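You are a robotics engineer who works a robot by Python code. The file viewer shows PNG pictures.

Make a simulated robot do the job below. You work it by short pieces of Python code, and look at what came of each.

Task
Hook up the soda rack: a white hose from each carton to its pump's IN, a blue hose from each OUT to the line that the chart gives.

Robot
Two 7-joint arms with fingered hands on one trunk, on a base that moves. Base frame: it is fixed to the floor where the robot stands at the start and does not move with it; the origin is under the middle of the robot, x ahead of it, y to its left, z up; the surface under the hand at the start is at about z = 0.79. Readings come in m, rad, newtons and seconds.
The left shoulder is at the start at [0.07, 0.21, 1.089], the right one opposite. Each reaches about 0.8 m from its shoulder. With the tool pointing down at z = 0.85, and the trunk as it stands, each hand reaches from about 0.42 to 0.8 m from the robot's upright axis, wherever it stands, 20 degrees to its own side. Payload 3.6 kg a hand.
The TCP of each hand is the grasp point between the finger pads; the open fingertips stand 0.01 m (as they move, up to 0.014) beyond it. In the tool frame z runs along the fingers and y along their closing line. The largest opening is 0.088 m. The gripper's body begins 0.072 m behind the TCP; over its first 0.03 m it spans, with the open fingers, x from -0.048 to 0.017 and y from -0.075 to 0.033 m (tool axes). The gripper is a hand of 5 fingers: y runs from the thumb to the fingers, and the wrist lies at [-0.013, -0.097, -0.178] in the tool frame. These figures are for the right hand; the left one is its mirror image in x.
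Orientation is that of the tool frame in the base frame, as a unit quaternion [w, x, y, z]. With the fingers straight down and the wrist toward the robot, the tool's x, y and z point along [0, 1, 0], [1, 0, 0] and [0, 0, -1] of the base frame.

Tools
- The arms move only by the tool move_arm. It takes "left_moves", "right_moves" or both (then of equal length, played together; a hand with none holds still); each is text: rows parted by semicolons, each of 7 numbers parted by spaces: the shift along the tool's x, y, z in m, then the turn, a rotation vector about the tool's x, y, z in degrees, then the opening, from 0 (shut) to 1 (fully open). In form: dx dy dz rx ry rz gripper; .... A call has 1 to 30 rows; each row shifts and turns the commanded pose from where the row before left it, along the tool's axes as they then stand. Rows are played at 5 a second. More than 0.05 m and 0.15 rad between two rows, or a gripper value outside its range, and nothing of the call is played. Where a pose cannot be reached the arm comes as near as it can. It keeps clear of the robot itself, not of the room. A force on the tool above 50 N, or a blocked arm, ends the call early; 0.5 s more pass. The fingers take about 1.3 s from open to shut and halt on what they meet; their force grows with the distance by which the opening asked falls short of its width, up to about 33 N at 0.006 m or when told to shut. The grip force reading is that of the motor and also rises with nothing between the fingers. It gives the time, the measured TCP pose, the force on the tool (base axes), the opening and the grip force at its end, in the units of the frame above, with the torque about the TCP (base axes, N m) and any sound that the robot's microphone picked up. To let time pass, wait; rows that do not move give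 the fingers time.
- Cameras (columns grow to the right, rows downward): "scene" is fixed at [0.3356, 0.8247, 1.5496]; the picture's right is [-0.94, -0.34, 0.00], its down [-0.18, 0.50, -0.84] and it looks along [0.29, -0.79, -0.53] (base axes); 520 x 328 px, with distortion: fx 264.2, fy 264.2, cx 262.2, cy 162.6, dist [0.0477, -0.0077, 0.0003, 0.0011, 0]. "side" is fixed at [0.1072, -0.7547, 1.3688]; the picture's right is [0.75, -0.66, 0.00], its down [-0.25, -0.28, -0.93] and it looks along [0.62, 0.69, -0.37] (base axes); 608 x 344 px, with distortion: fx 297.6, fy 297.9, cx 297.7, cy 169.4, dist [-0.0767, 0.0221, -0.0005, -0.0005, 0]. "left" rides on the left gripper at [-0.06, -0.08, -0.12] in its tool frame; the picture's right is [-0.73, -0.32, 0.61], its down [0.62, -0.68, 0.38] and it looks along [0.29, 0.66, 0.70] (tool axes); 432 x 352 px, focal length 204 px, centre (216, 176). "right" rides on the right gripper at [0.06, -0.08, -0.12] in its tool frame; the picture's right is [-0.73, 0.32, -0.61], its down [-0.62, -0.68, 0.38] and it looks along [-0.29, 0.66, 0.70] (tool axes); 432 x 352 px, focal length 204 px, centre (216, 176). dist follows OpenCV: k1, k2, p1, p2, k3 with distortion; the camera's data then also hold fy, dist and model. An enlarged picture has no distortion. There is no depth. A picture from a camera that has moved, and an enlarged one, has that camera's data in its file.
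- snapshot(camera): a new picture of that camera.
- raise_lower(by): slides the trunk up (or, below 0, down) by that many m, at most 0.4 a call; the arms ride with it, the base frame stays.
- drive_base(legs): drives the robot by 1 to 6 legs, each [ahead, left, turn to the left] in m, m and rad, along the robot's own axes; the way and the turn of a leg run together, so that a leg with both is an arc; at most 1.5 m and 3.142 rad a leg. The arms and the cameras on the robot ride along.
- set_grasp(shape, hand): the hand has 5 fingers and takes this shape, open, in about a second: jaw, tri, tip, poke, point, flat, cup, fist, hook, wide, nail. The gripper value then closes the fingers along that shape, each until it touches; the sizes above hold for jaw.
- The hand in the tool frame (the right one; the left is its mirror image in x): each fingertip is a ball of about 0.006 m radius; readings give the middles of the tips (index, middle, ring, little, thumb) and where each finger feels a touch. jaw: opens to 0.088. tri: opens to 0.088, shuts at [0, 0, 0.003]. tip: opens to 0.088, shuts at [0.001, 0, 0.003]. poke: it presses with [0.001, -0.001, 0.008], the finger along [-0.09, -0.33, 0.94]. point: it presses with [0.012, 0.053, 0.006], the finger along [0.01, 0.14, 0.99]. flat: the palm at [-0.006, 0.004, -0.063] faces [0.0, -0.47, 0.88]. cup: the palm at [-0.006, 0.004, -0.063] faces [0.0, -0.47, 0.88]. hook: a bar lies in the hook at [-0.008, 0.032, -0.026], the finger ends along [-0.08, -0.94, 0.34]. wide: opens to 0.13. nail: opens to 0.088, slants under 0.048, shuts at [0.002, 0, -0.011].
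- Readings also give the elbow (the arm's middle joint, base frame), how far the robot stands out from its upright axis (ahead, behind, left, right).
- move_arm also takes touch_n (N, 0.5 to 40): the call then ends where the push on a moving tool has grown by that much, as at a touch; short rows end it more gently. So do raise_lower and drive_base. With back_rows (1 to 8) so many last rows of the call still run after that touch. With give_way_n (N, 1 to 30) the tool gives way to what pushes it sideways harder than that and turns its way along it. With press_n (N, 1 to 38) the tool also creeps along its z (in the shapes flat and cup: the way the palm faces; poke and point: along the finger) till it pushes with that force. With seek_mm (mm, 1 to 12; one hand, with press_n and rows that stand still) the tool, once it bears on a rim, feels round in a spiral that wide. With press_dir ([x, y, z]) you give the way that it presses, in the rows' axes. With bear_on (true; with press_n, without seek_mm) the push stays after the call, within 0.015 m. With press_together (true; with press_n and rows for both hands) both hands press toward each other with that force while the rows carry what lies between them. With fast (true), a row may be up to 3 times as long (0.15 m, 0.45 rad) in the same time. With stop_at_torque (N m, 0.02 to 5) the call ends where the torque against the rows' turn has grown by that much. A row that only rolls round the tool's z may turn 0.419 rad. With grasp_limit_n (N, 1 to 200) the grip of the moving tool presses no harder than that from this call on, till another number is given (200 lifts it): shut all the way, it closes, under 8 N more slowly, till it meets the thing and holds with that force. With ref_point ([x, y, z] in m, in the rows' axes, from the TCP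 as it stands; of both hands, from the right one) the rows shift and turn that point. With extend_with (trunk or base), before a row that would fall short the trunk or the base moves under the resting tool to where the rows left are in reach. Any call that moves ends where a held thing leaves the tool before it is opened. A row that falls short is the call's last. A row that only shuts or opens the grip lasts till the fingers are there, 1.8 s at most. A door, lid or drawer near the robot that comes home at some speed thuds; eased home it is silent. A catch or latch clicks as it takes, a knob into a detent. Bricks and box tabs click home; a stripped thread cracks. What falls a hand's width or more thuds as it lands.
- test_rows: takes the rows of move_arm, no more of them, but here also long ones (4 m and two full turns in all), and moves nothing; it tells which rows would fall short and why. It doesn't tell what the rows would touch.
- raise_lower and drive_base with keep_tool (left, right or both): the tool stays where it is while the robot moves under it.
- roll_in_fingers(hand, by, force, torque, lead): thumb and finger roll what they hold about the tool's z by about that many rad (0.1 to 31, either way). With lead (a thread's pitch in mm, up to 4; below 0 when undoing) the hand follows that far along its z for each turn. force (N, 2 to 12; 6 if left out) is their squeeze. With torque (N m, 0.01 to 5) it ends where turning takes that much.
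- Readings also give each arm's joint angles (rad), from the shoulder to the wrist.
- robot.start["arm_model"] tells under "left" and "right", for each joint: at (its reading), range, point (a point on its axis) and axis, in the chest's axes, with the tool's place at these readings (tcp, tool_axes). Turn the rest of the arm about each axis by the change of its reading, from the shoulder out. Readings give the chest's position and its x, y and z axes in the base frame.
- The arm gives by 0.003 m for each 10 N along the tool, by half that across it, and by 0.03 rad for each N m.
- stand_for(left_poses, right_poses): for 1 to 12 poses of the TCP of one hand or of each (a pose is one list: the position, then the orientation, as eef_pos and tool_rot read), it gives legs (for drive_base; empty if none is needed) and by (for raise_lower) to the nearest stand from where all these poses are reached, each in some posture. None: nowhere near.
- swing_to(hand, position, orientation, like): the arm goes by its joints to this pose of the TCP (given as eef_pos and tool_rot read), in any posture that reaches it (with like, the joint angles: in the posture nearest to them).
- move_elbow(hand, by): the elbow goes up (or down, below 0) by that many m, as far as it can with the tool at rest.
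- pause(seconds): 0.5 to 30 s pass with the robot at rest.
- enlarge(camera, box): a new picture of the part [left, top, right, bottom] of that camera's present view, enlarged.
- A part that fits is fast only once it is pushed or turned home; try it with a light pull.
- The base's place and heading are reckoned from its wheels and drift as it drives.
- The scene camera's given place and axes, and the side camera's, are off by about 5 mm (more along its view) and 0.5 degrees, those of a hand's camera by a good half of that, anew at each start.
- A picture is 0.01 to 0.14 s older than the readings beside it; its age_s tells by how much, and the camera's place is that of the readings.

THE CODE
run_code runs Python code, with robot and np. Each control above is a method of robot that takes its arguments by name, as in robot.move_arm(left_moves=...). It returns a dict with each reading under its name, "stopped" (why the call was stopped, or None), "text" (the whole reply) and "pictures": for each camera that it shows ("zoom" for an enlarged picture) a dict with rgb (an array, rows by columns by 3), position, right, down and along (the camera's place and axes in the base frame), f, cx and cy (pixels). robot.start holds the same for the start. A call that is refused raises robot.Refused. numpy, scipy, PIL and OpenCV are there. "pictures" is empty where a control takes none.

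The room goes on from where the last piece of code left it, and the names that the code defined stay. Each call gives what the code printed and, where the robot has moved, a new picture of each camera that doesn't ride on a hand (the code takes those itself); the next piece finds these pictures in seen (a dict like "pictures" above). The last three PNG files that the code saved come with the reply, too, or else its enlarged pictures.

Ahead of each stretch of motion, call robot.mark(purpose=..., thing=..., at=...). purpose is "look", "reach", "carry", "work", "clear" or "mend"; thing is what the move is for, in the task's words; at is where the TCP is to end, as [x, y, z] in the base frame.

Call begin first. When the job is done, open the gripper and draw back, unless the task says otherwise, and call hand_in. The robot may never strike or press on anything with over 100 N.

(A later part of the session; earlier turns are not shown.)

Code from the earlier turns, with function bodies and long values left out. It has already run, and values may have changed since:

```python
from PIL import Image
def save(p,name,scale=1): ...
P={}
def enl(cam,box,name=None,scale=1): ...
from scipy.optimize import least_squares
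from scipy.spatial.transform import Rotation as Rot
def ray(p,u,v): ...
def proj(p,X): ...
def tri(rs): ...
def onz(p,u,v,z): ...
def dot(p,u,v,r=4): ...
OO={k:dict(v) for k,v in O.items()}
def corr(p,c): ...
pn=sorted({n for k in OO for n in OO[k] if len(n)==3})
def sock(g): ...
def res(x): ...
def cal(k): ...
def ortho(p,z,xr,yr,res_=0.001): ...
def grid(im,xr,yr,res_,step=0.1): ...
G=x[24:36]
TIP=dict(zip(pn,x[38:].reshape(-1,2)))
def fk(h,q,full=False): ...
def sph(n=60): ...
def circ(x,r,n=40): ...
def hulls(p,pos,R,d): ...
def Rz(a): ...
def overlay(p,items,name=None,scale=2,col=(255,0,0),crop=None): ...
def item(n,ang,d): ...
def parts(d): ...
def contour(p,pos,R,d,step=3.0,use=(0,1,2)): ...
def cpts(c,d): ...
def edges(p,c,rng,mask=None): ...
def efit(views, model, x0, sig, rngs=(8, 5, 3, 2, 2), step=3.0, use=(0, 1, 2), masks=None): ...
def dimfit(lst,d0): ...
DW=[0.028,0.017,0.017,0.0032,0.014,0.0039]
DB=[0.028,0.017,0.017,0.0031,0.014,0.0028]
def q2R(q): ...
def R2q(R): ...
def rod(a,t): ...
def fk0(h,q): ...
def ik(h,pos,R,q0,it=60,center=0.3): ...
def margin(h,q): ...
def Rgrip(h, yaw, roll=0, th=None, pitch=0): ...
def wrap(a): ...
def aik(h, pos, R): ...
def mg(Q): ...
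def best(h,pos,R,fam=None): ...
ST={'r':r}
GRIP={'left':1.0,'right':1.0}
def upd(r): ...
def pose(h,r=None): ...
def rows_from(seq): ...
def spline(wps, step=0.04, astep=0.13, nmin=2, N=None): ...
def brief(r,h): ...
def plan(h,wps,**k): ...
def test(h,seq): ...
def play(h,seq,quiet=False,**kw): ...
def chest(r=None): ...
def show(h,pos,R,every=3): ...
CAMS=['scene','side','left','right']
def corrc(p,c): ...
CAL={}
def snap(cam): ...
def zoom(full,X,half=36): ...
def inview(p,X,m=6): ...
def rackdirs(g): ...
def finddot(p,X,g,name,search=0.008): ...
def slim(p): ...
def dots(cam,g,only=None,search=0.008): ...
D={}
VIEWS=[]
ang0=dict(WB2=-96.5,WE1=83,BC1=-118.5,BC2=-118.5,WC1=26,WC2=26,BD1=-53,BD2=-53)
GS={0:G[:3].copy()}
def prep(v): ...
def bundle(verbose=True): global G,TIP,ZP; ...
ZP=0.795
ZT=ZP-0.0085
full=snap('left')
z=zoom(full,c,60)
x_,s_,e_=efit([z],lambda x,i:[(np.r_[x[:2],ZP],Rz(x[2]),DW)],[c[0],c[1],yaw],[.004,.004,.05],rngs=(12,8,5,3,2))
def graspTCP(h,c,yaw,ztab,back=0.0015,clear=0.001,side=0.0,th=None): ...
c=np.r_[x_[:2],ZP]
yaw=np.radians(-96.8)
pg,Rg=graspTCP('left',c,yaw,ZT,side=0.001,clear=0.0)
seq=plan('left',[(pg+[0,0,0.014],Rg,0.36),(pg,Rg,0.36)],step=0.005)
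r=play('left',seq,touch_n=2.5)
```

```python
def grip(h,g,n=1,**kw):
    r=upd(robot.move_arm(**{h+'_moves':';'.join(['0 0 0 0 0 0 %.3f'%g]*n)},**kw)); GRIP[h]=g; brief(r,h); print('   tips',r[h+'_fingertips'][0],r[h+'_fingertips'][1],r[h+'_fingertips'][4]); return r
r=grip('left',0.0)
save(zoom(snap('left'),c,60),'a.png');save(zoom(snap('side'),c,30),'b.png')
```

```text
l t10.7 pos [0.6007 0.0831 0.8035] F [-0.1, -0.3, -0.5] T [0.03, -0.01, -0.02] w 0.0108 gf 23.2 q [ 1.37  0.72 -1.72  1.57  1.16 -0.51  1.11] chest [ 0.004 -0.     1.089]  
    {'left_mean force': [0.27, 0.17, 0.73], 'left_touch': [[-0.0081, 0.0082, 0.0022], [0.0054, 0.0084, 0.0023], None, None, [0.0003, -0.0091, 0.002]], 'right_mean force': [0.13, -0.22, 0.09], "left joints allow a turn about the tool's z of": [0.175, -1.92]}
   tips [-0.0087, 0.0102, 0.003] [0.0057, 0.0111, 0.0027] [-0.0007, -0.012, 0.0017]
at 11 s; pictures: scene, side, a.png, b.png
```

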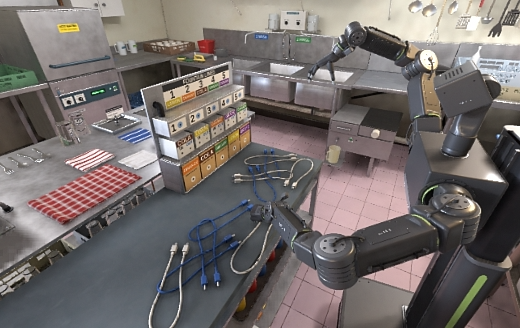

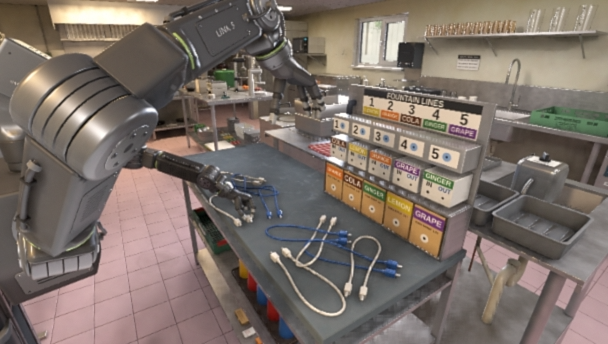

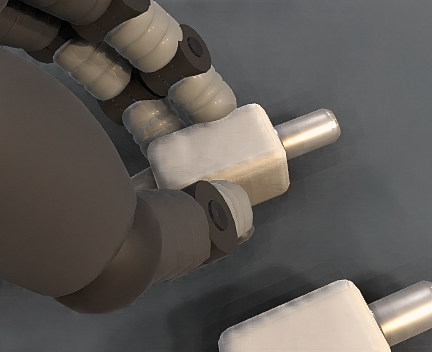

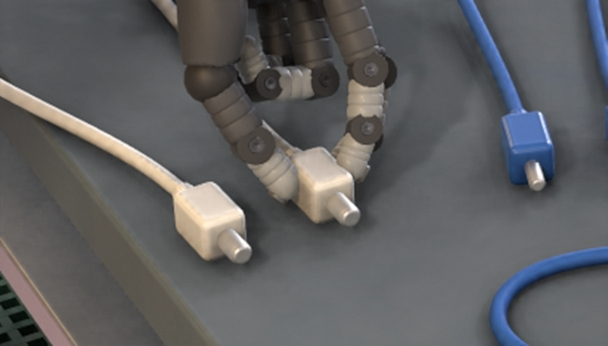

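```python
robot.mark(purpose='carry',thing='white hose',at=sock(G)['C1'].round(3).tolist())
p0,R0=pose('left')
seq=plan('left',[(p0+[0.002,0,0.04],R0,0),(np.array([0.62,0.15,0.93]),Rgrip('left',np.radians(-50)),0)],step=0.03); print(test('left',seq)[:150])
r=play('left',seq)
def inhand(h,d,x0=None,name=None,sig=None,rngs=(16,10,6,3,2)):
    # pose of the held plug in the tool frame, by edge fit in the hand camera
    p,R=pose(h); R0=Rgrip(h,0).T; s=1 if h=='right' else -1
    if x0 is None: c0=R0@np.array([0.0015,0,-0.0045]); Rp0=R0
    else: c0,Rp0=x0
    full=snap(h); z=zoom(full,p+R@c0,52)
    cd=R.T@(z['position']-(p+R@c0)); cd/=np.linalg.norm(cd); e1=np.cross(cd,[0,1,0]); e1/=np.linalg.norm(e1); B=np.c_[e1,np.cross(cd,e1),cd]
    def model(x,i): return [(p+R@(c0+B@x[:3]),R@Rp0@Rot.from_rotvec(x[3:]).as_matrix(),d)]
    tips=np.array(ST['r'][h+'_fingertips'])
    def mask(c):
        X=cpts(c,d); return ((c[:,0]==1)|((c[:,0]==0)&(X[:,0]>0.009))|((c[:,0]==0)&(X[:,0]>-0.012)&(X[:,1]*s<0)&(X[:,2]>0)))*1.0+0.15
    x,sd,e=efit([z],model,np.zeros(6),sig or [.003,.003,.002,.08,.08,.08],rngs=rngs,masks=[mask],step=2.5)
    if name: overlay(z,model(x,0),name,2)
    cc=c0+B@x[:3]; Rp=Rp0@Rot.from_rotvec(x[3:]).as_matrix()
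    print('in hand: c',(R0.T@cc*1000).round(1),'rot',np.degrees(Rot.from_matrix(R0.T@Rp).as_rotvec()).round(1),'sd',(sd[:3]*1000).round(1),np.degrees(sd[3:]).round(1),'e',round(e,2))
    return cc,Rp
IH=inhand('left',DW,name='a.png')
save(enl('scene',[150,150,310,300]),'b.png',2)
```

```text
every row is in reach
left fingertips at the last pose, as now bent (base frame): [[0.633, 0.149, 0.932], [0.626, 0.159, 0.925], [0.588, 0.178, 0.962]
l t13.3 pos [0.6216 0.1497 0.9316] F [-0.1, -0.4, -0.1] T [-0.01, -0.03, 0.02] w 0.0101 gf 23.7 q [ 1.57  0.77 -1.6   1.82  0.78 -1.26  2.08] chest [ 0.004 -0.002  1.092]  
    {'left_touch': [[-0.0065, 0.0088, 0.003], [0.0093, 0.0073, 0.0025], None, None, [-0.0002, -0.0088, 0.0016]], "left joints allow a turn about the tool's z of": [2.967, -1.745]}
   off aim [ 1.6 -0.3  1.6] [ 0.05 -0.18  0.2 ]
in hand: c [ 2.2  1.5 -6.5] rot [-3.9  0.3  3.3] sd [0.1 0.  0.6] [0.9 0.5 0.4] e 0.24
at 14 s; pictures: scene, side, a.png, b.png
```

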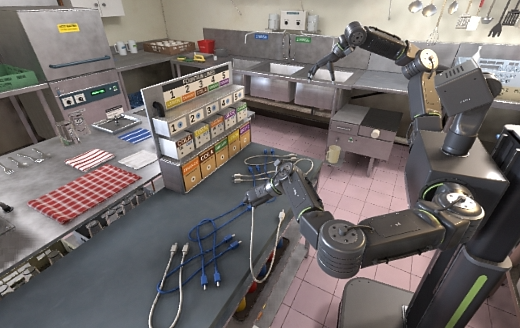

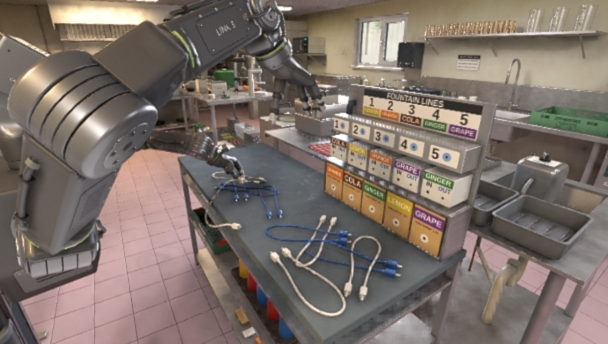

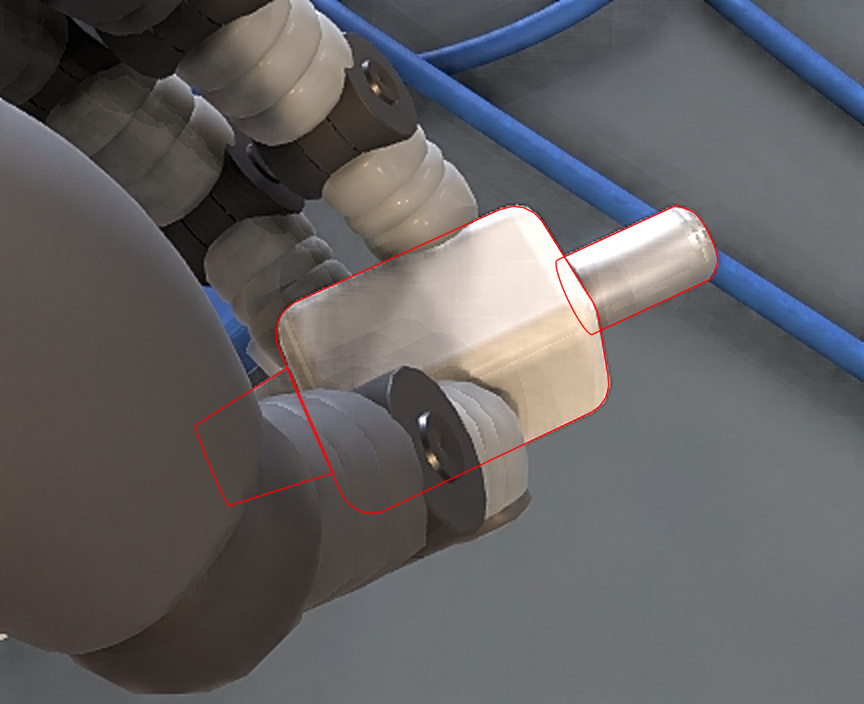

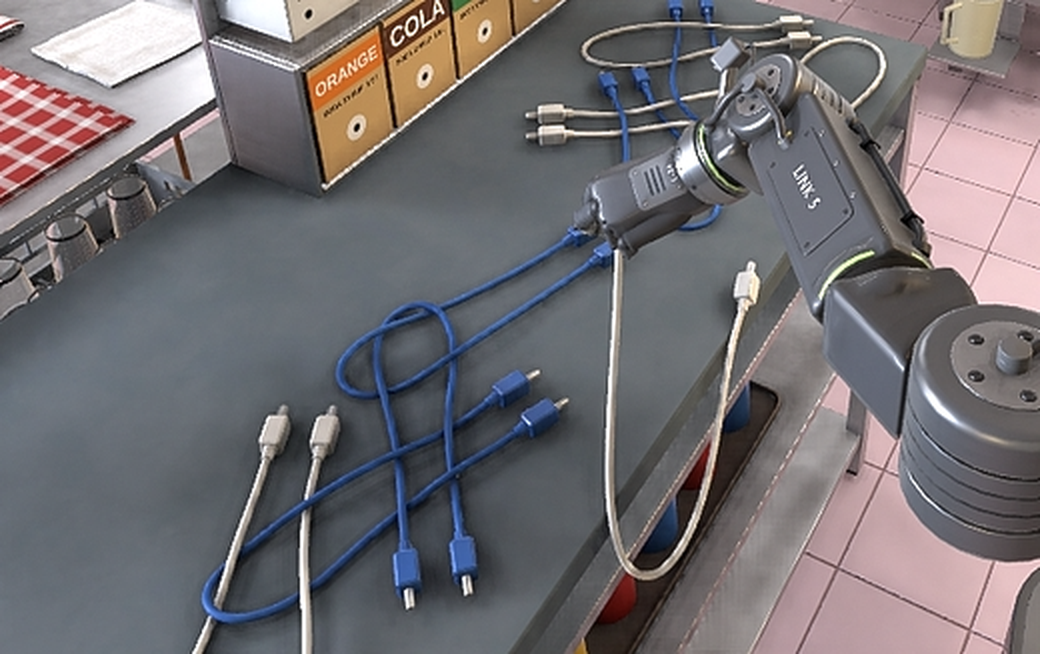

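```python
save(enl('side',[160,130,290,250]),'a.png',2)
```

```text
at 18 s; pictures: a.png
```

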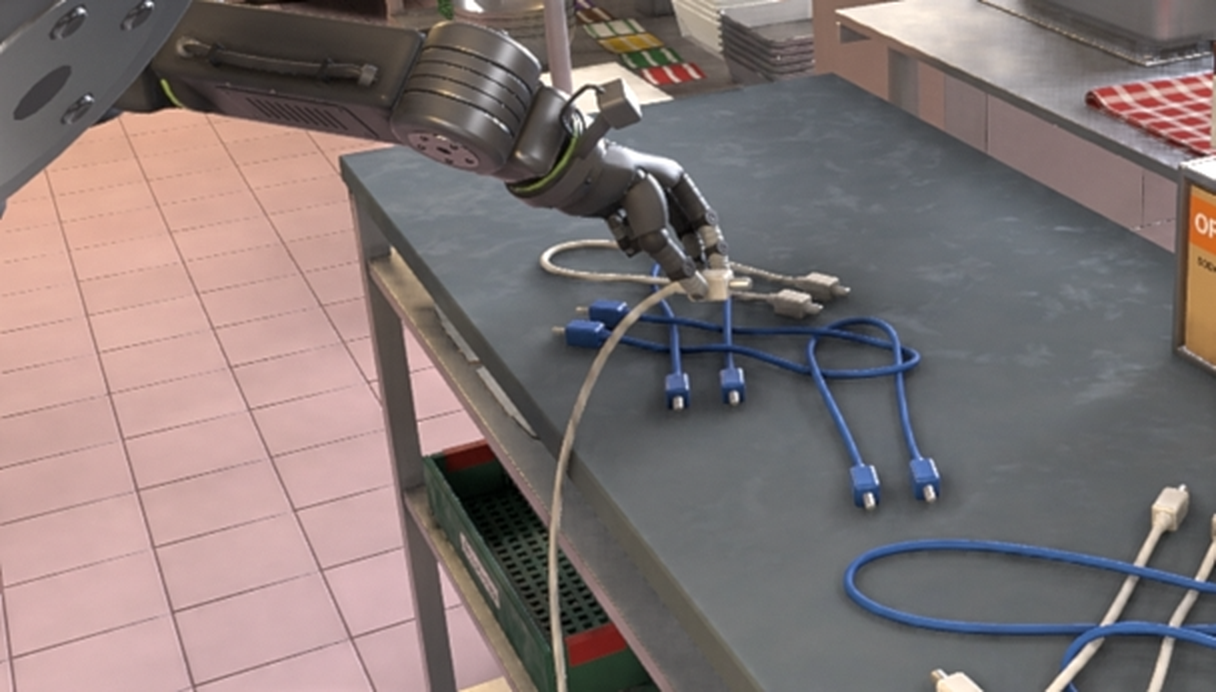

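```python
save(enl('side',[190,185,290,265]),'a.png',2)
save(enl('scene',[255,195,305,245]),'b.png',1)
```

```text
at 22 s; pictures: a.png, b.png
```

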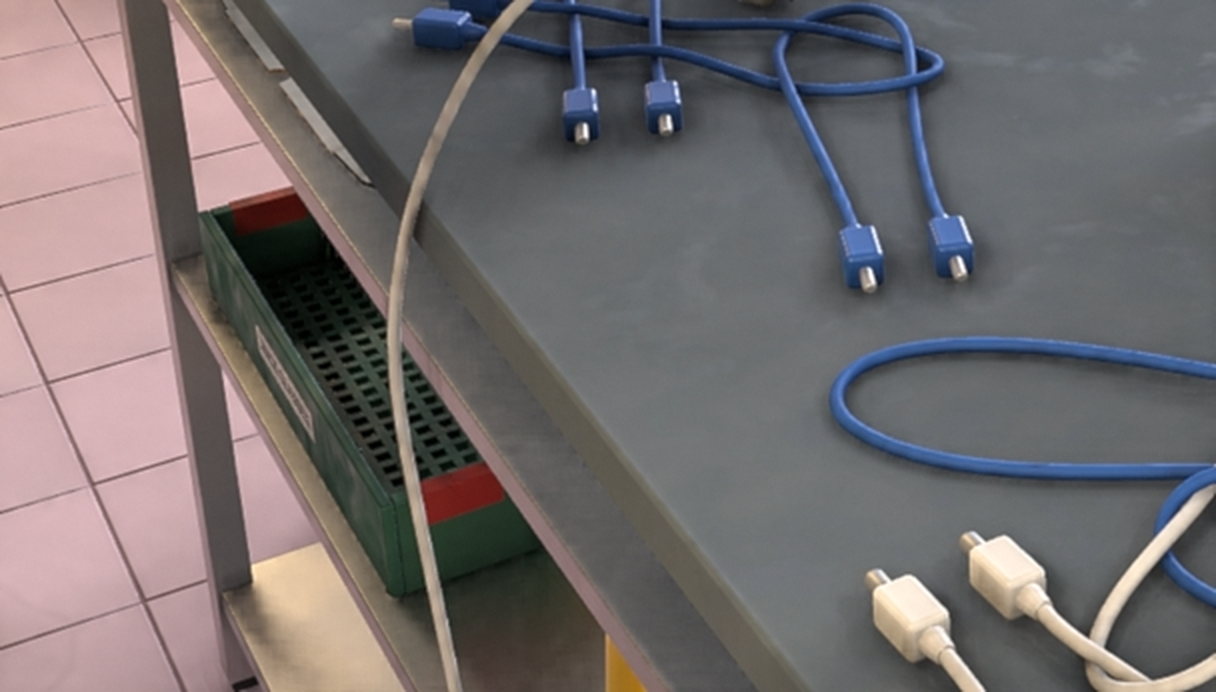

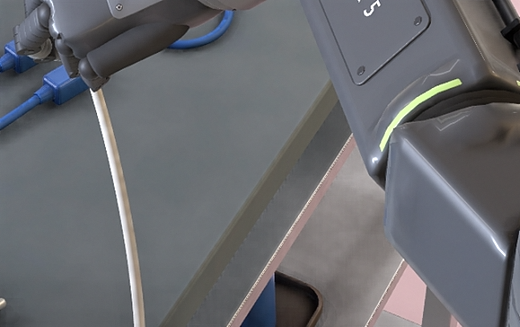

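```python
save(enl('side',[150,165,330,344]),'a.png',2)
save(enl('scene',[205,190,335,328]),'b.png',2)
```

```text
at 26 s; pictures: a.png, b.png
```

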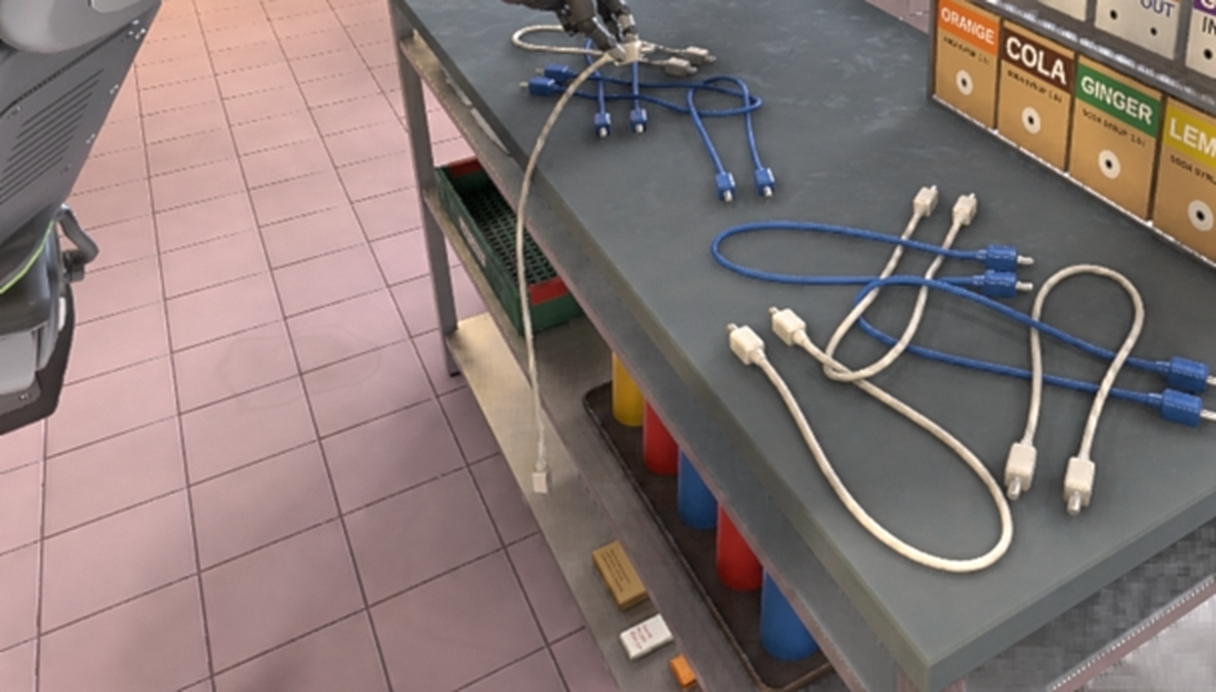

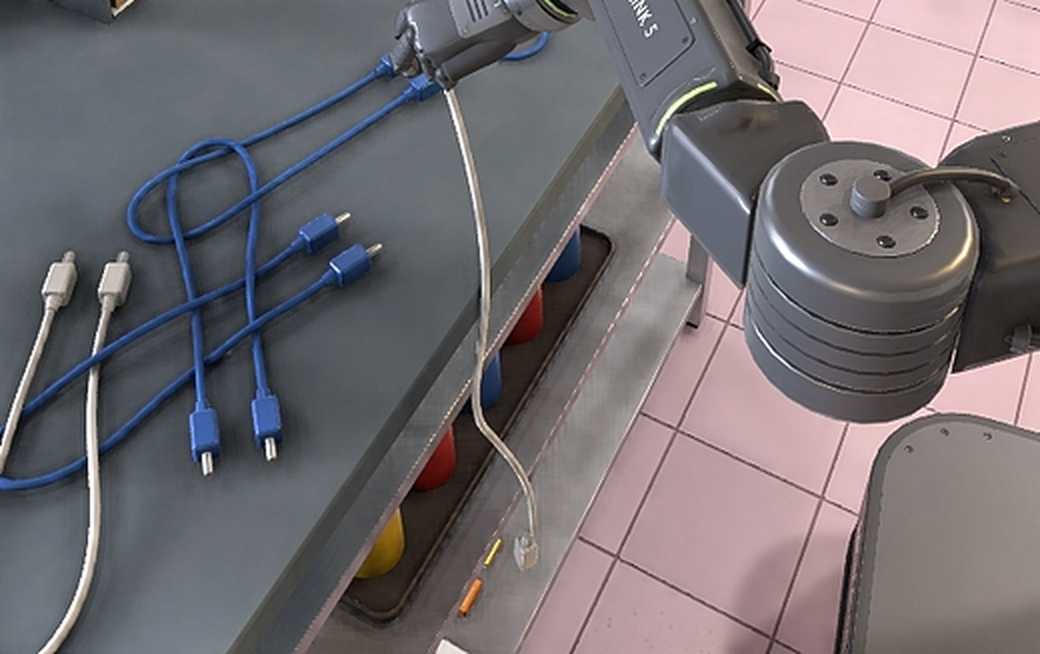

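```python
def zz(cam,box):
    p=robot.enlarge(camera=cam,box=box)['pictures']['zoom']; q=corrc(p,CAL[cam]); q['raw']=p; q['cam']=cam; return q
za=zz('side',[150,165,330,344]); zb=zz('scene',[205,190,335,328])
X,e=tri([ray(za,540/2,481/2),ray(zb,526/2,551/2)]); print(X,e,X-pose('left')[0])
Image.new('RGB',(8,8)).save('a.png')
for cz in(1.09,1.2,1.3):
  for pit in(0,-20,-40):
    print(cz,pit,[round(best('left',np.array([uu,0.18,1.39-cz]),Rgrip('left',np.radians(yw),pitch=np.radians(pit)))[0],2) for yw in(-50,-90) for uu in(0.4,0.5,0.6)])
```

```text
[0.5162 0.2016 0.4068] [np.float64(0.007718360289558996), np.float64(0.007718360289558897)] [-0.1054  0.0519 -0.5248]
1.09 0 [np.float64(-0.08), np.float64(0.01), np.float64(-0.01), np.float64(0.03), np.float64(0.03), -9]
1.09 -20 [np.float64(0.16), np.float64(0.13), np.float64(0.29), np.float64(0.25), np.float64(0.21), -9]
1.09 -40 [np.float64(0.37), np.float64(0.33), np.float64(0.44), np.float64(0.48), np.float64(0.43), np.float64(0.29)]
1.2 0 [np.float64(0.1), np.float64(0.1), np.float64(0.24), np.float64(0.27), np.float64(0.23), np.float64(0.27)]
1.2 -20 [np.float64(0.31), np.float64(0.3), np.float64(0.4), np.float64(0.47), np.float64(0.4), np.float64(0.42)]
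1.2 -40 [np.float64(0.16), np.float64(0.4), np.float64(0.57), np.float64(0.48), np.float64(0.61), np.float64(0.57)]
1.3 0 [np.float64(0.24), np.float64(0.19), np.float64(0.31), np.float64(0.39), np.float64(0.4), np.float64(0.44)]
1.3 -20 [np.float64(0.06), np.float64(0.34), np.float64(0.46), np.float64(0.32), np.float64(0.55), np.float64(0.58)]
1.3 -40 [np.float64(-0.12), np.float64(0.17), np.float64(0.53), np.float64(0.25), np.float64(0.59), np.float64(0.65)]
at 30 s; pictures: a.png
```

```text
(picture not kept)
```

```python
STAND=0
def gcur(): return np.r_[GS[STAND],G[3:]]
def W(u,v,z):
    # rack frame: carton faces at u=0.968, middle carton at v=-0.073
    g=gcur(); n,l=rackdirs(g); return np.array([g[0],g[1],z])+n*(u-0.968)+l*(v+0.073)
def UV(X):
    g=gcur(); n,l=rackdirs(g); d=np.array(X)-[g[0],g[1],0]; return np.array([d@n+0.968,d@l-0.073,X[2]])
def RG(h,yaw,roll=0,pitch=0,th=None): return Rgrip(h,np.radians(yaw)+gcur()[2],np.radians(roll)*(1 if h=='right' else -1),th=th,pitch=np.radians(-pitch))
def track(h,seq,cp=None,cR=None,q0=None,verbose=True):
    # best continuous posture path (dynamic programming over the elbow's place)
    if cp is None: cp,cR=chest()
    q0=np.array(ST['r'][h+'_joint angles']) if q0 is None else np.array(q0); prev=q0[None]; cost=np.zeros(1); back=[]; Qs=[]
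    for p,R,_ in seq[1:]:
        Q,E=aik(h,cR.T@(p-cp),cR.T@R)
        if len(Q)==0: print('out of reach',UV(p)); return None
        m=mg(Q); k=m>-0.15; Q=Q[k]; m=m[k]
        if len(Q)==0: print('no posture',UV(p)); return None
        C=cost[None]+((Q[:,None]-prev[None])**2).sum(2)*3+(np.clip(0.35-m,0,None)**2*8)[:,None]; back.append(C.argmin(1)); cost=C.min(1); prev=Q; Qs.append(Q)
    i=cost.argmin(); path=[]
    for Q,b in zip(Qs[::-1],back[::-1]): path.append(Q[i]); i=b[i]
    path=np.array(path[::-1]); m=mg(path)
    if verbose: print('margins',(m*100).astype(int).tolist(),'max step',np.abs(np.diff(np.vstack([q0,path]),axis=0)).max().round(2),'end',path[-1].round(2))
    return path
for cz in(1.09,1.15,1.2):
  for pit in(30,45,60):
    print(cz,pit,[round(float(best('left',np.array([uu,vv,zz_-cz]),Rgrip('left',np.radians(yw),pitch=np.radians(-pit)))[0]),2) for yw in(-50,-75) for uu,vv,zz_ in((0.6,0.3,1.46),(0.64,0.38,1.43),(0.62,0.42,1.43))])
print(UV(X),UV(pose('left')[0]),UV(sock(G)['C1']))
Image.new('RGB',(8,8)).save('a.png')
```

```text
1.09 30 [0.16, -9.0, -9.0, -9.0, -9.0, -9.0]
1.09 45 [0.41, 0.18, 0.12, -9.0, -9.0, -9.0]
1.09 60 [0.56, 0.38, 0.35, 0.25, -9.0, -9.0]
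1.15 30 [0.34, 0.25, 0.22, 0.08, -9.0, -9.0]
1.15 45 [0.49, 0.42, 0.39, 0.31, -9.0, -9.0]
1.15 60 [0.69, 0.54, 0.51, 0.45, 0.03, -9.0]
1.2 30 [0.41, 0.43, 0.41, 0.34, -9.0, -9.0]
1.2 45 [0.57, 0.54, 0.52, 0.46, 0.08, -9.0]
1.2 60 [0.77, 0.63, 0.61, 0.56, 0.27, 0.2]
[0.4796 0.2774 0.4068] [0.5917 0.2421 0.9316] [0.968  0.1519 0.8349]
at 30 s; pictures: a.png
```

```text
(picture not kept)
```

```python
def standchest(u,v,z): return W(u,v,z)+[0.002,0,0],Rz(gcur()[2])
p0,R0=pose('left'); cp,cR=chest()
for cz in (1.09,1.15):
    top=(np.array([0.60,0.30,1.46+1.09-cz]),Rgrip('left',np.radians(-45),pitch=np.radians(-55)),0)
    seq=plan('left',[(np.array([0.60,0.19,1.2]),Rgrip('left',np.radians(-50),pitch=np.radians(-25)),0),top]); path=track('left',seq)
    cp2,cR2=standchest(0.24,0.05,cz); st=(cp2+cR2@(top[0]-cp),cR2@top[1],0)
    seq2=spline([st,(W(0.92,0.41,1.37),RG('left',-42,pitch=52),0),(W(0.92,0.30,1.10),RG('left',-35,10,pitch=25),0),(W(0.90,0.16,0.87),RG('left',0,20),0),(W(0.952,0.152,0.84),RG('left',0,20),0)])
    track('left',seq2,cp2,cR2,path[-1])
print(test('left',seq)[:300])
```

```text
margins [23, 29, 33, 36, 35, 34, 33, 32, 32, 32, 32, 33, 35, 37, 38, 37] max step 0.16 end [ 2.21  0.87 -1.23  1.24  1.31 -1.03  1.81]
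margins [41, 47, 46, 45, 53, 59, 64, 62, 59, 56, 54, 52, 45, 39, 35, 26, 16, 10, 10, 20, 25] max step 0.22 end [ 1.66  0.09 -2.14  0.86  1.44 -1.16  2.72]
margins [22, 28, 31, 34, 38, 37, 37, 37, 37, 38, 41, 44, 47, 49, 53] max step 0.16 end [ 2.25  1.04 -1.46  1.49  1.31 -0.88  1.98]
margins [57, 63, 60, 58, 63, 68, 72, 73, 70, 67, 63, 59, 53, 41, 29, 22, 13, 9, 9, 20, 25] max step 0.25 end [ 1.45  0.07 -1.95  0.73  1.2  -1.16  2.69]
every row is in reach
left fingertips at the last pose, as now bent (base frame): [[0.61, 0.306, 1.406], [0.608, 0.307, 1.389], [0.557, 0.338, 1.382], [0.552, 0.34, 1.373], [0.592, 0.292, 1.399]]
at 31 s; pictures: scene, side
```

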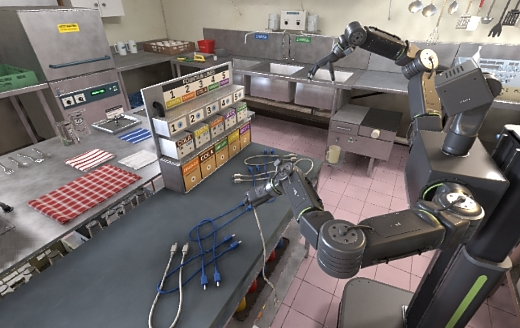

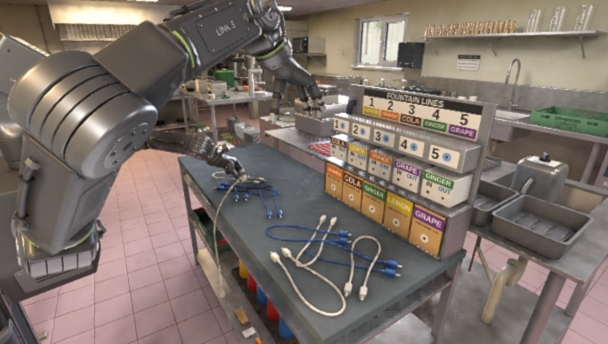

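```python
top=(np.array([0.60,0.30,1.46]),Rgrip('left',np.radians(-45),pitch=np.radians(-55)),0)
seq=plan('left',[(np.array([0.60,0.19,1.2]),Rgrip('left',np.radians(-50),pitch=np.radians(-25)),0),top],step=0.03)
robot.mark(purpose='mend',thing='white hose',at=top[0].tolist())
r=play('left',seq)
za=zz('side',[150,20,370,240]); zb=zz('scene',[170,20,370,300]); save(za,'a.png',1.5); save(zb,'b.png',1.5)
```

```text
l t36.1 pos [0.5973 0.2997 1.4608] F [0.1, -0.1, -0.6] T [0.02, -0.03, 0.01] w 0.0033 gf 32.9 q [ 2.14  0.84 -1.08  1.23  1.24 -1.1   1.78] chest [ 0.003 -0.     1.088]  
    {'left_touch': [[-0.0088, 0.0113, 0.0034], [0.0052, 0.0091, 0.0071], None, None, [-0.0013, -0.0054, 0.0033]], "left joints allow a turn about the tool's z of": [0.873, -0.698]}
   off aim [-2.7 -0.3  0.8] [ 0.13  0.04 -0.22]
at 36 s; pictures: scene, side, a.png, b.png
```

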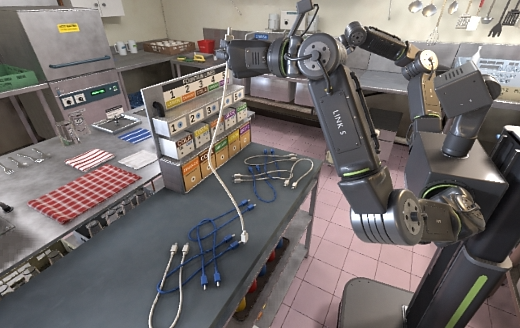

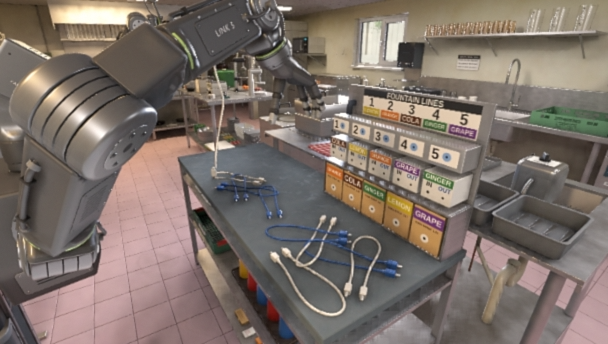

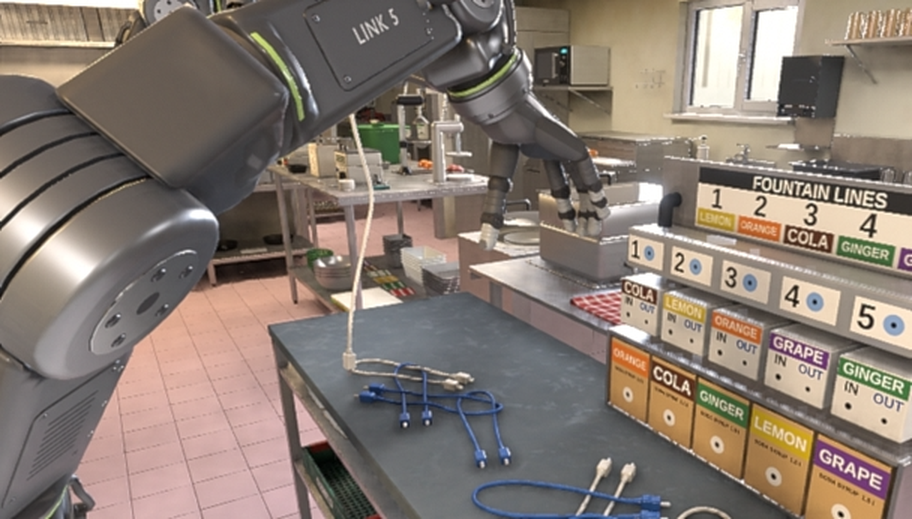

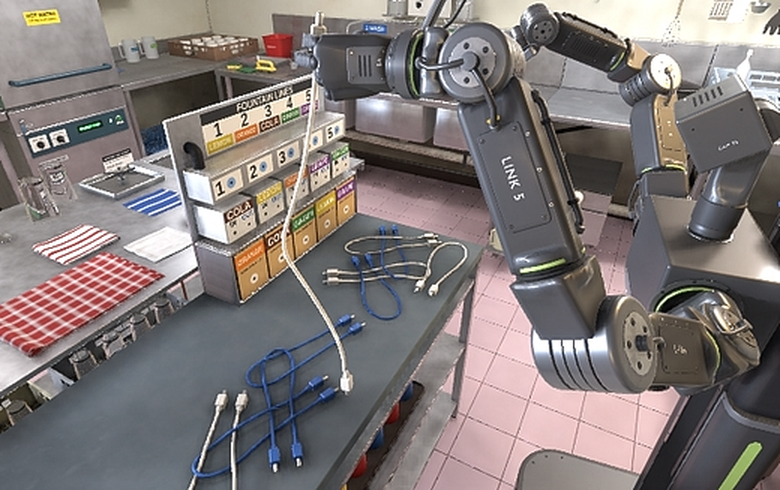

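```python
p,R=pose('left'); print(r['left_fingertips'])
save(zoom(snap('left'),p,70),'a.png',2); save(zoom(snap('scene'),p,35),'b.png',1.5); save(zoom(snap('right'),p,40),'c.png',1.5) if inview(snap('right'),p) else None
```

```text
[[-0.0084, 0.0109, 0.0041], [0.0081, 0.0085, 0.0045], [0.0208, -0.0029, -0.0548], [0.0307, -0.0053, -0.0593], [-0.0003, -0.0076, 0.0019]]
at 41 s; pictures: a.png, b.png
```

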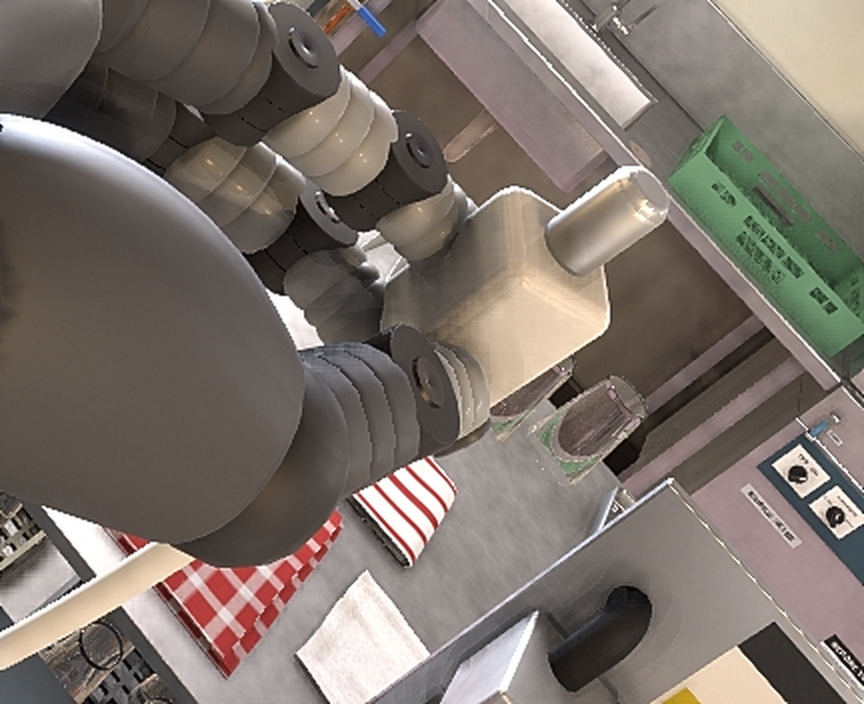

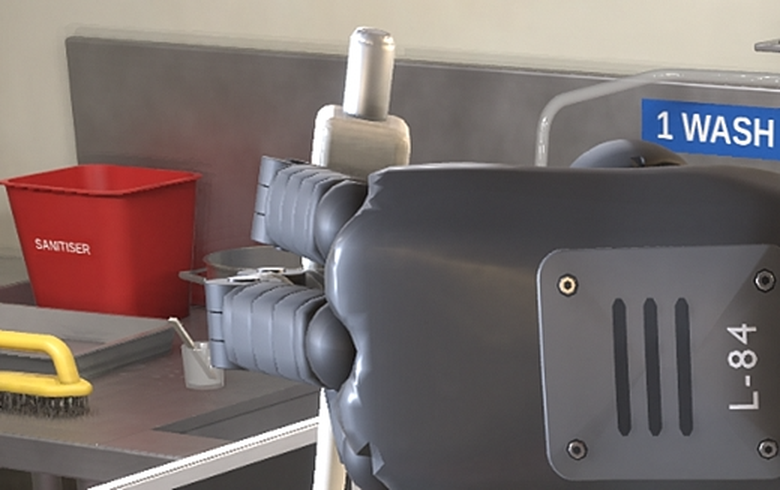

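```python
R0=Rgrip('left',0).T
IH2=inhand('left',DW,x0=(R0@np.array([0.004,0.0,-0.001]),R0@rod([0,1,0],np.radians(-28))),name='a.png',sig=[.004,.004,.003,.2,.2,.2],rngs=(24,16,10,6,3,2))
print(IH2[0]*1000,IH2[1][:,0], IH[0]*1000, IH[1][:,0])
r=upd(robot.pause(seconds=0.5)); brief(r,'left'); print(r['left_fingertips'])
```

```text
in hand: c [ 9.4  4.8 -2.3] rot [-16.8 -40.8 -16.6] sd [0.1 0.  0.4] [0.6 0.3 0.3] e 0.41
[-7.0188  4.8209  6.705 ] [-0.9616 -0.1599 -0.2231] [1.3882 1.4534 6.7478] [-0.8608  0.0577  0.5057]
l t41.9 pos [0.5973 0.2999 1.4606] F [-0.2, -0.5, -0.5] T [0.0, 0.01, 0.01] w 0.0026 gf 33.0 q [ 2.14  0.84 -1.08  1.23  1.24 -1.1   1.78] chest [ 0.003 -0.     1.088]  
    {'left_mean force': [0.11, -0.15, -0.69], 'left_touch': [[-0.0105, 0.0094, 0.0038], [0.0071, 0.0085, 0.0071], None, None, [-0.0008, -0.005, 0.0024]], 'right_mean force': [-0.02, 0.09, -0.18]}
[[-0.0099, 0.0106, 0.0042], [0.0081, 0.0085, 0.0045], [0.0208, -0.0029, -0.0548], [0.0307, -0.0053, -0.0593], [0.0007, -0.0088, 0.0018]]
at 42 s; pictures: scene, side, a.png
```

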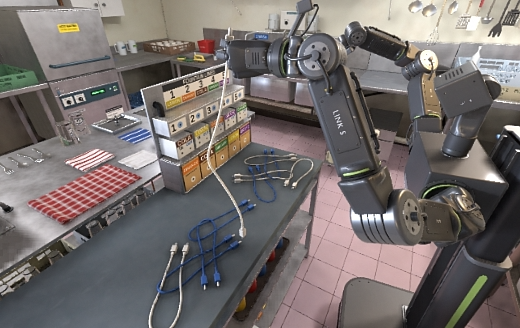

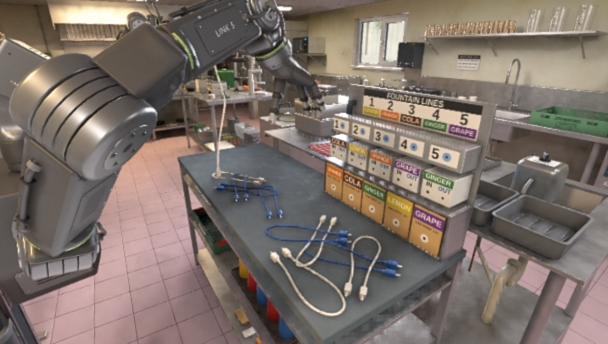

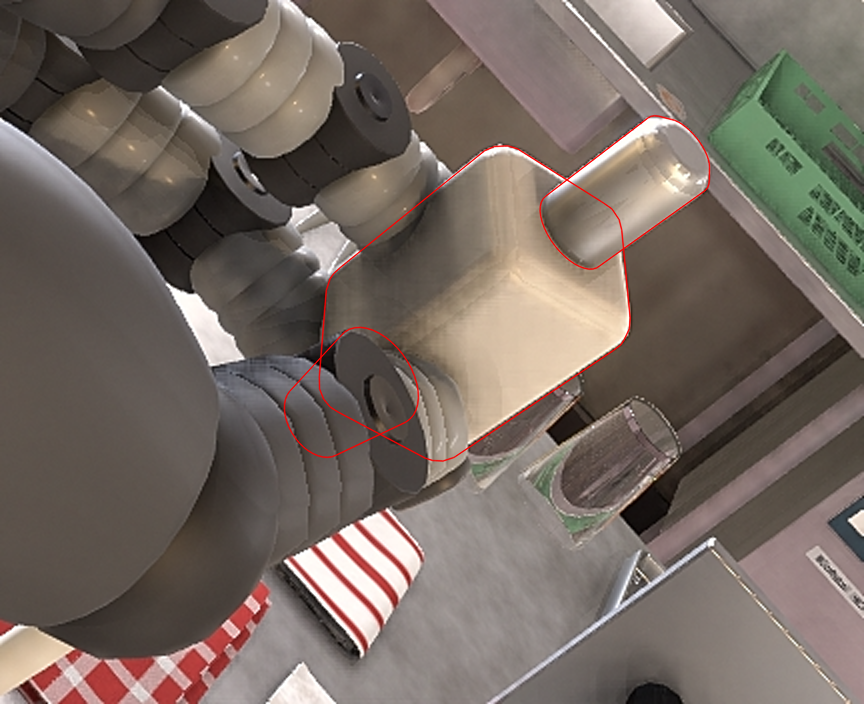

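```python
def drive_to(u,v,**kw):
    cp,cR=chest(); hd=np.arctan2(cR[1,0],cR[0,0]); phi=gcur()[2]-hd
    d=Rz(-hd)@(W(u,v,0)-[cp[0]-0.002*np.cos(hd),cp[1]-0.002*np.sin(hd),0])
    if abs(phi)<0.012: phi=0
    leg=Rz(-phi/2)@d
    r=upd(robot.drive_base(legs=[[float(leg[0]),float(leg[1]),float(phi)]],**kw)); cp,cR=chest()
    print('drove',np.round(leg[:2],3),round(phi,3),'now',UV(cp).round(3),'hd',round(np.arctan2(cR[1,0],cR[0,0])-gcur()[2],4),r['robot x, y, heading'],'t',r['time_s'],r['stopped'] or ''); return r
robot.mark(purpose='mend',thing='white hose',at=W(0.86,0.19,0.805).round(3).tolist())
r=drive_to(0.24,0.01); brief(r,'left')
cin,Rin=IH2
Rpl=Rz(np.radians(-55)+gcur()[2]); Rend=RG('left',-50,th=np.radians(3)); pend=W(0.86,0.20,0.803)-Rend@cin
print(pend,Rend@Rin[:,0])
seq=plan('left',[(W(0.885,0.50,1.385),RG('left',-32,pitch=52),0),(W(0.90,0.36,1.15),RG('left',-45,pitch=25),0),(W(0.87,0.23,0.90),RG('left',-50,pitch=-15),0),(pend+[0,0,0.012],Rend,0)],step=0.03)
track('left',seq); print(test('left',seq)[:200])
```

```text
drove [ 0.239 -0.008] -0.152 now [0.244 0.012 1.088] hd 0.0 [0.2409, -0.0253, -0.152] t 44.7 
l t44.7 pos [0.878  0.1804 1.4606] F [-0.1, -0.3, -0.2] T [-0.01, 0.03, -0.02] w 0.0004 gf 23.0 q [ 2.14  0.84 -1.08  1.22  1.24 -1.1   1.78] chest [ 0.243 -0.025  1.088]  
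    {'left_touch': [[-0.011, 0.0091, 0.0047], [0.0051, 0.0025, 0.0068], None, None, [0.0008, -0.0023, 0.0026]]}
[0.8724 0.0712 0.8093] [ 0.3558 -0.8938  0.2732]
margins [31, 35, 35, 36, 38, 36, 33, 34, 42, 48, 53, 53, 53, 54, 55, 55, 56, 57, 57, 56, 54, 52, 49, 46, 43, 40, 37, 35, 31, 27, 28] max step 0.13 end [ 1.84  0.47 -2.27  1.57  1.13 -1.13  2.01]
every row is in reach
left fingertips at the last pose, as now bent (base frame): [[0.885, 0.063, 0.818], [0.871, 0.078, 0.819], [0.857, 0.089, 0.875], [0.85, 0.097, 0.878], [0.866, 0.072, 0.821]]
at 45 s; pictures: scene, side
```

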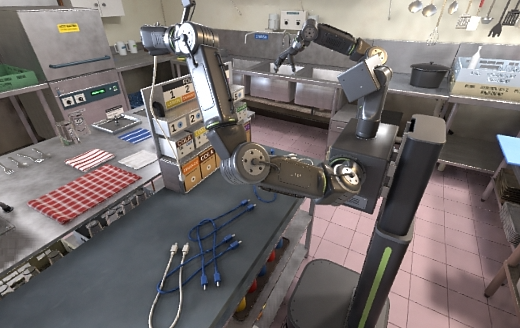

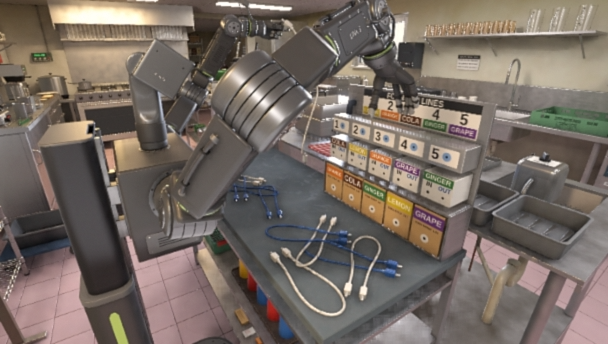

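```python
r=play('left',seq,grasp_limit_n=10); print(r['left_fingertips'])
p,R=pose('left')
save(zoom(snap('left'),p,70),'a.png',1.5); save(zz('scene',[90,140,260,300]),'b.png',2); save(snap('left'),'c.png',1.5)
```

```text
l t56.3 pos [0.8732 0.0691 0.8203] F [1.1, 0.5, 0.0] T [0.02, -0.02, -0.03] w 0.002 gf 7.0 q [ 1.69  0.56 -2.02  1.58  0.99 -1.28  1.92] chest [ 0.242 -0.026  1.086]  
    {'left_touch': [[-0.0091, 0.0095, 0.004], [0.0042, 0.0002, 0.0068], None, None, [-0.0006, -0.0048, 0.0031]], "left joints allow a turn about the tool's z of": [1.047, -1.047]}
   off aim [ 0.8 -2.1 -1. ] [0.03 0.09 0.  ]
[[-0.0099, 0.01, 0.0036], [0.0084, 0.0034, 0.0014], [0.0219, -0.004, -0.0544], [0.0307, -0.0053, -0.0593], [0.001, -0.0091, 0.0013]]
at 57 s; pictures: scene, side, a.png, b.png, c.png
```

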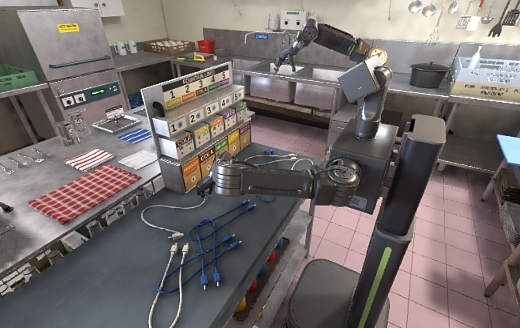

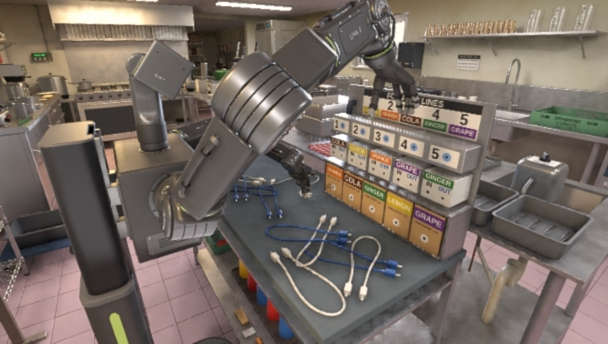

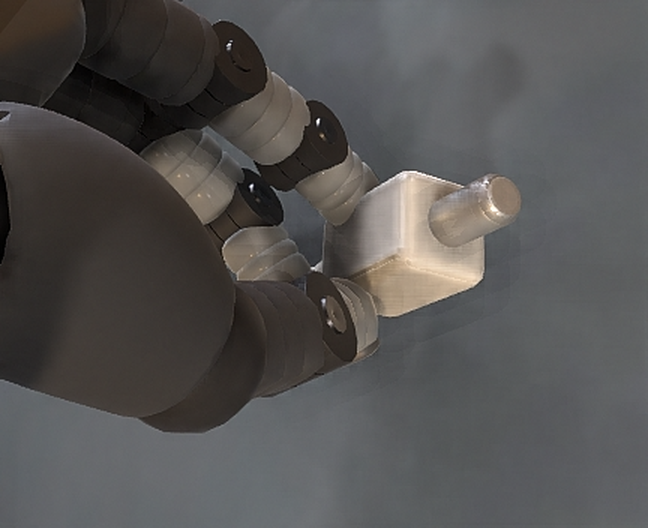

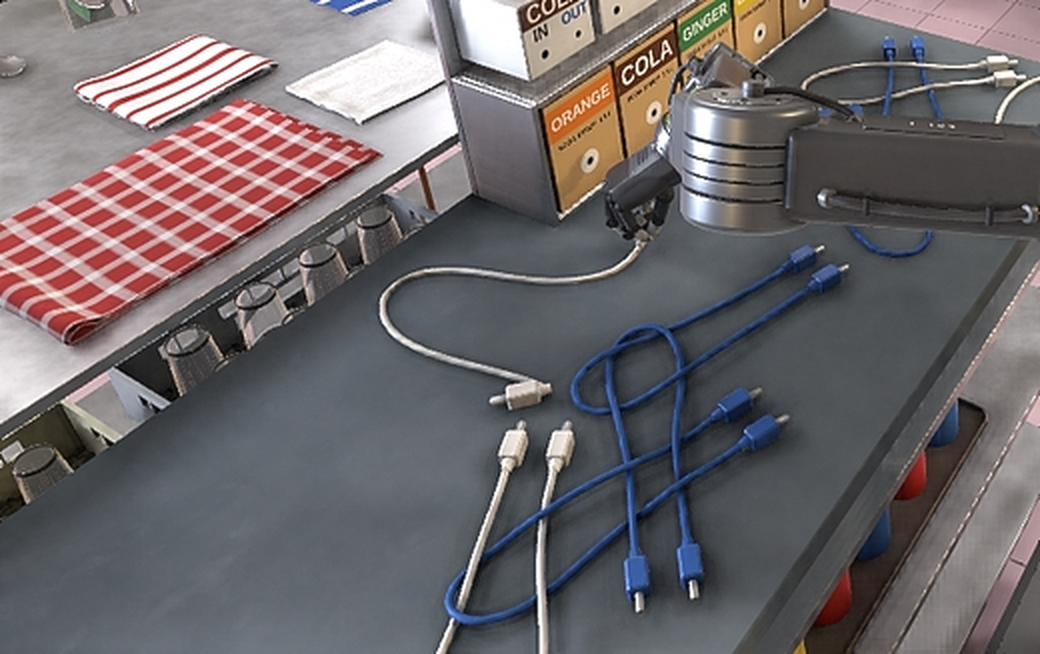

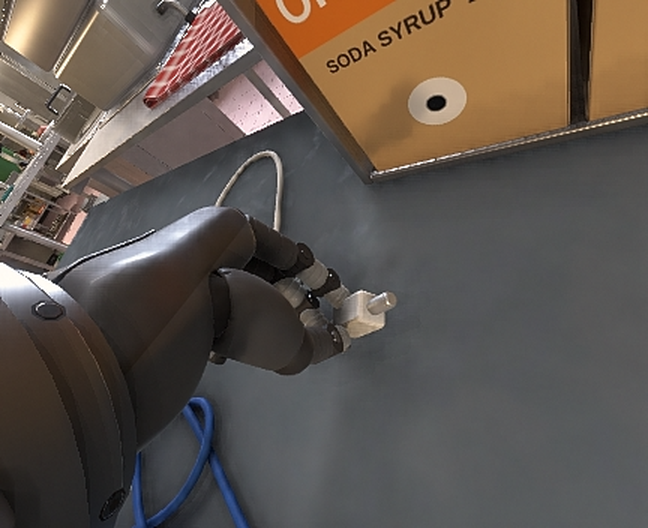

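```python
p,R=pose('left')
seq=[(p,R,0),(p+[0,0,-0.005],R,0),(p+[0,0,-0.009],R,0),(p+[0,0,-0.009],R,0.42),(p+[0,0,0.0],R,0.42),(p+[0,0,0.02],R,0.42),(p+[0,0,0.035],R,0.42)]
r=play('left',seq); print(r['left_fingertips'])
full=snap('left'); save(zoom(full,p,90),'a.png',1.5); save(zz('scene',[130,185,230,255]),'b.png',2)
```

```text
l t59.5 pos [0.8718 0.0699 0.8555] F [-0.6, 0.3, 0.1] T [-0.02, -0.03, 0.02] w 0.0362 gf 0.0 q [ 1.8   0.57 -2.06  1.61  1.08 -1.29  1.9 ] chest [ 0.242 -0.028  1.086]  
    {"left joints allow a turn about the tool's z of": [1.047, -0.873]}
   off aim [-1.4  0.8  0.2] [0. 0. 0.]
[[-0.0079, 0.0243, 0.0028], [0.0068, 0.0239, 0.0034], [0.0211, -0.0053, -0.0458], [0.0296, -0.007, -0.0519], [0.0002, -0.025, 0.0028]]
at 60 s; pictures: scene, side, a.png, b.png
```

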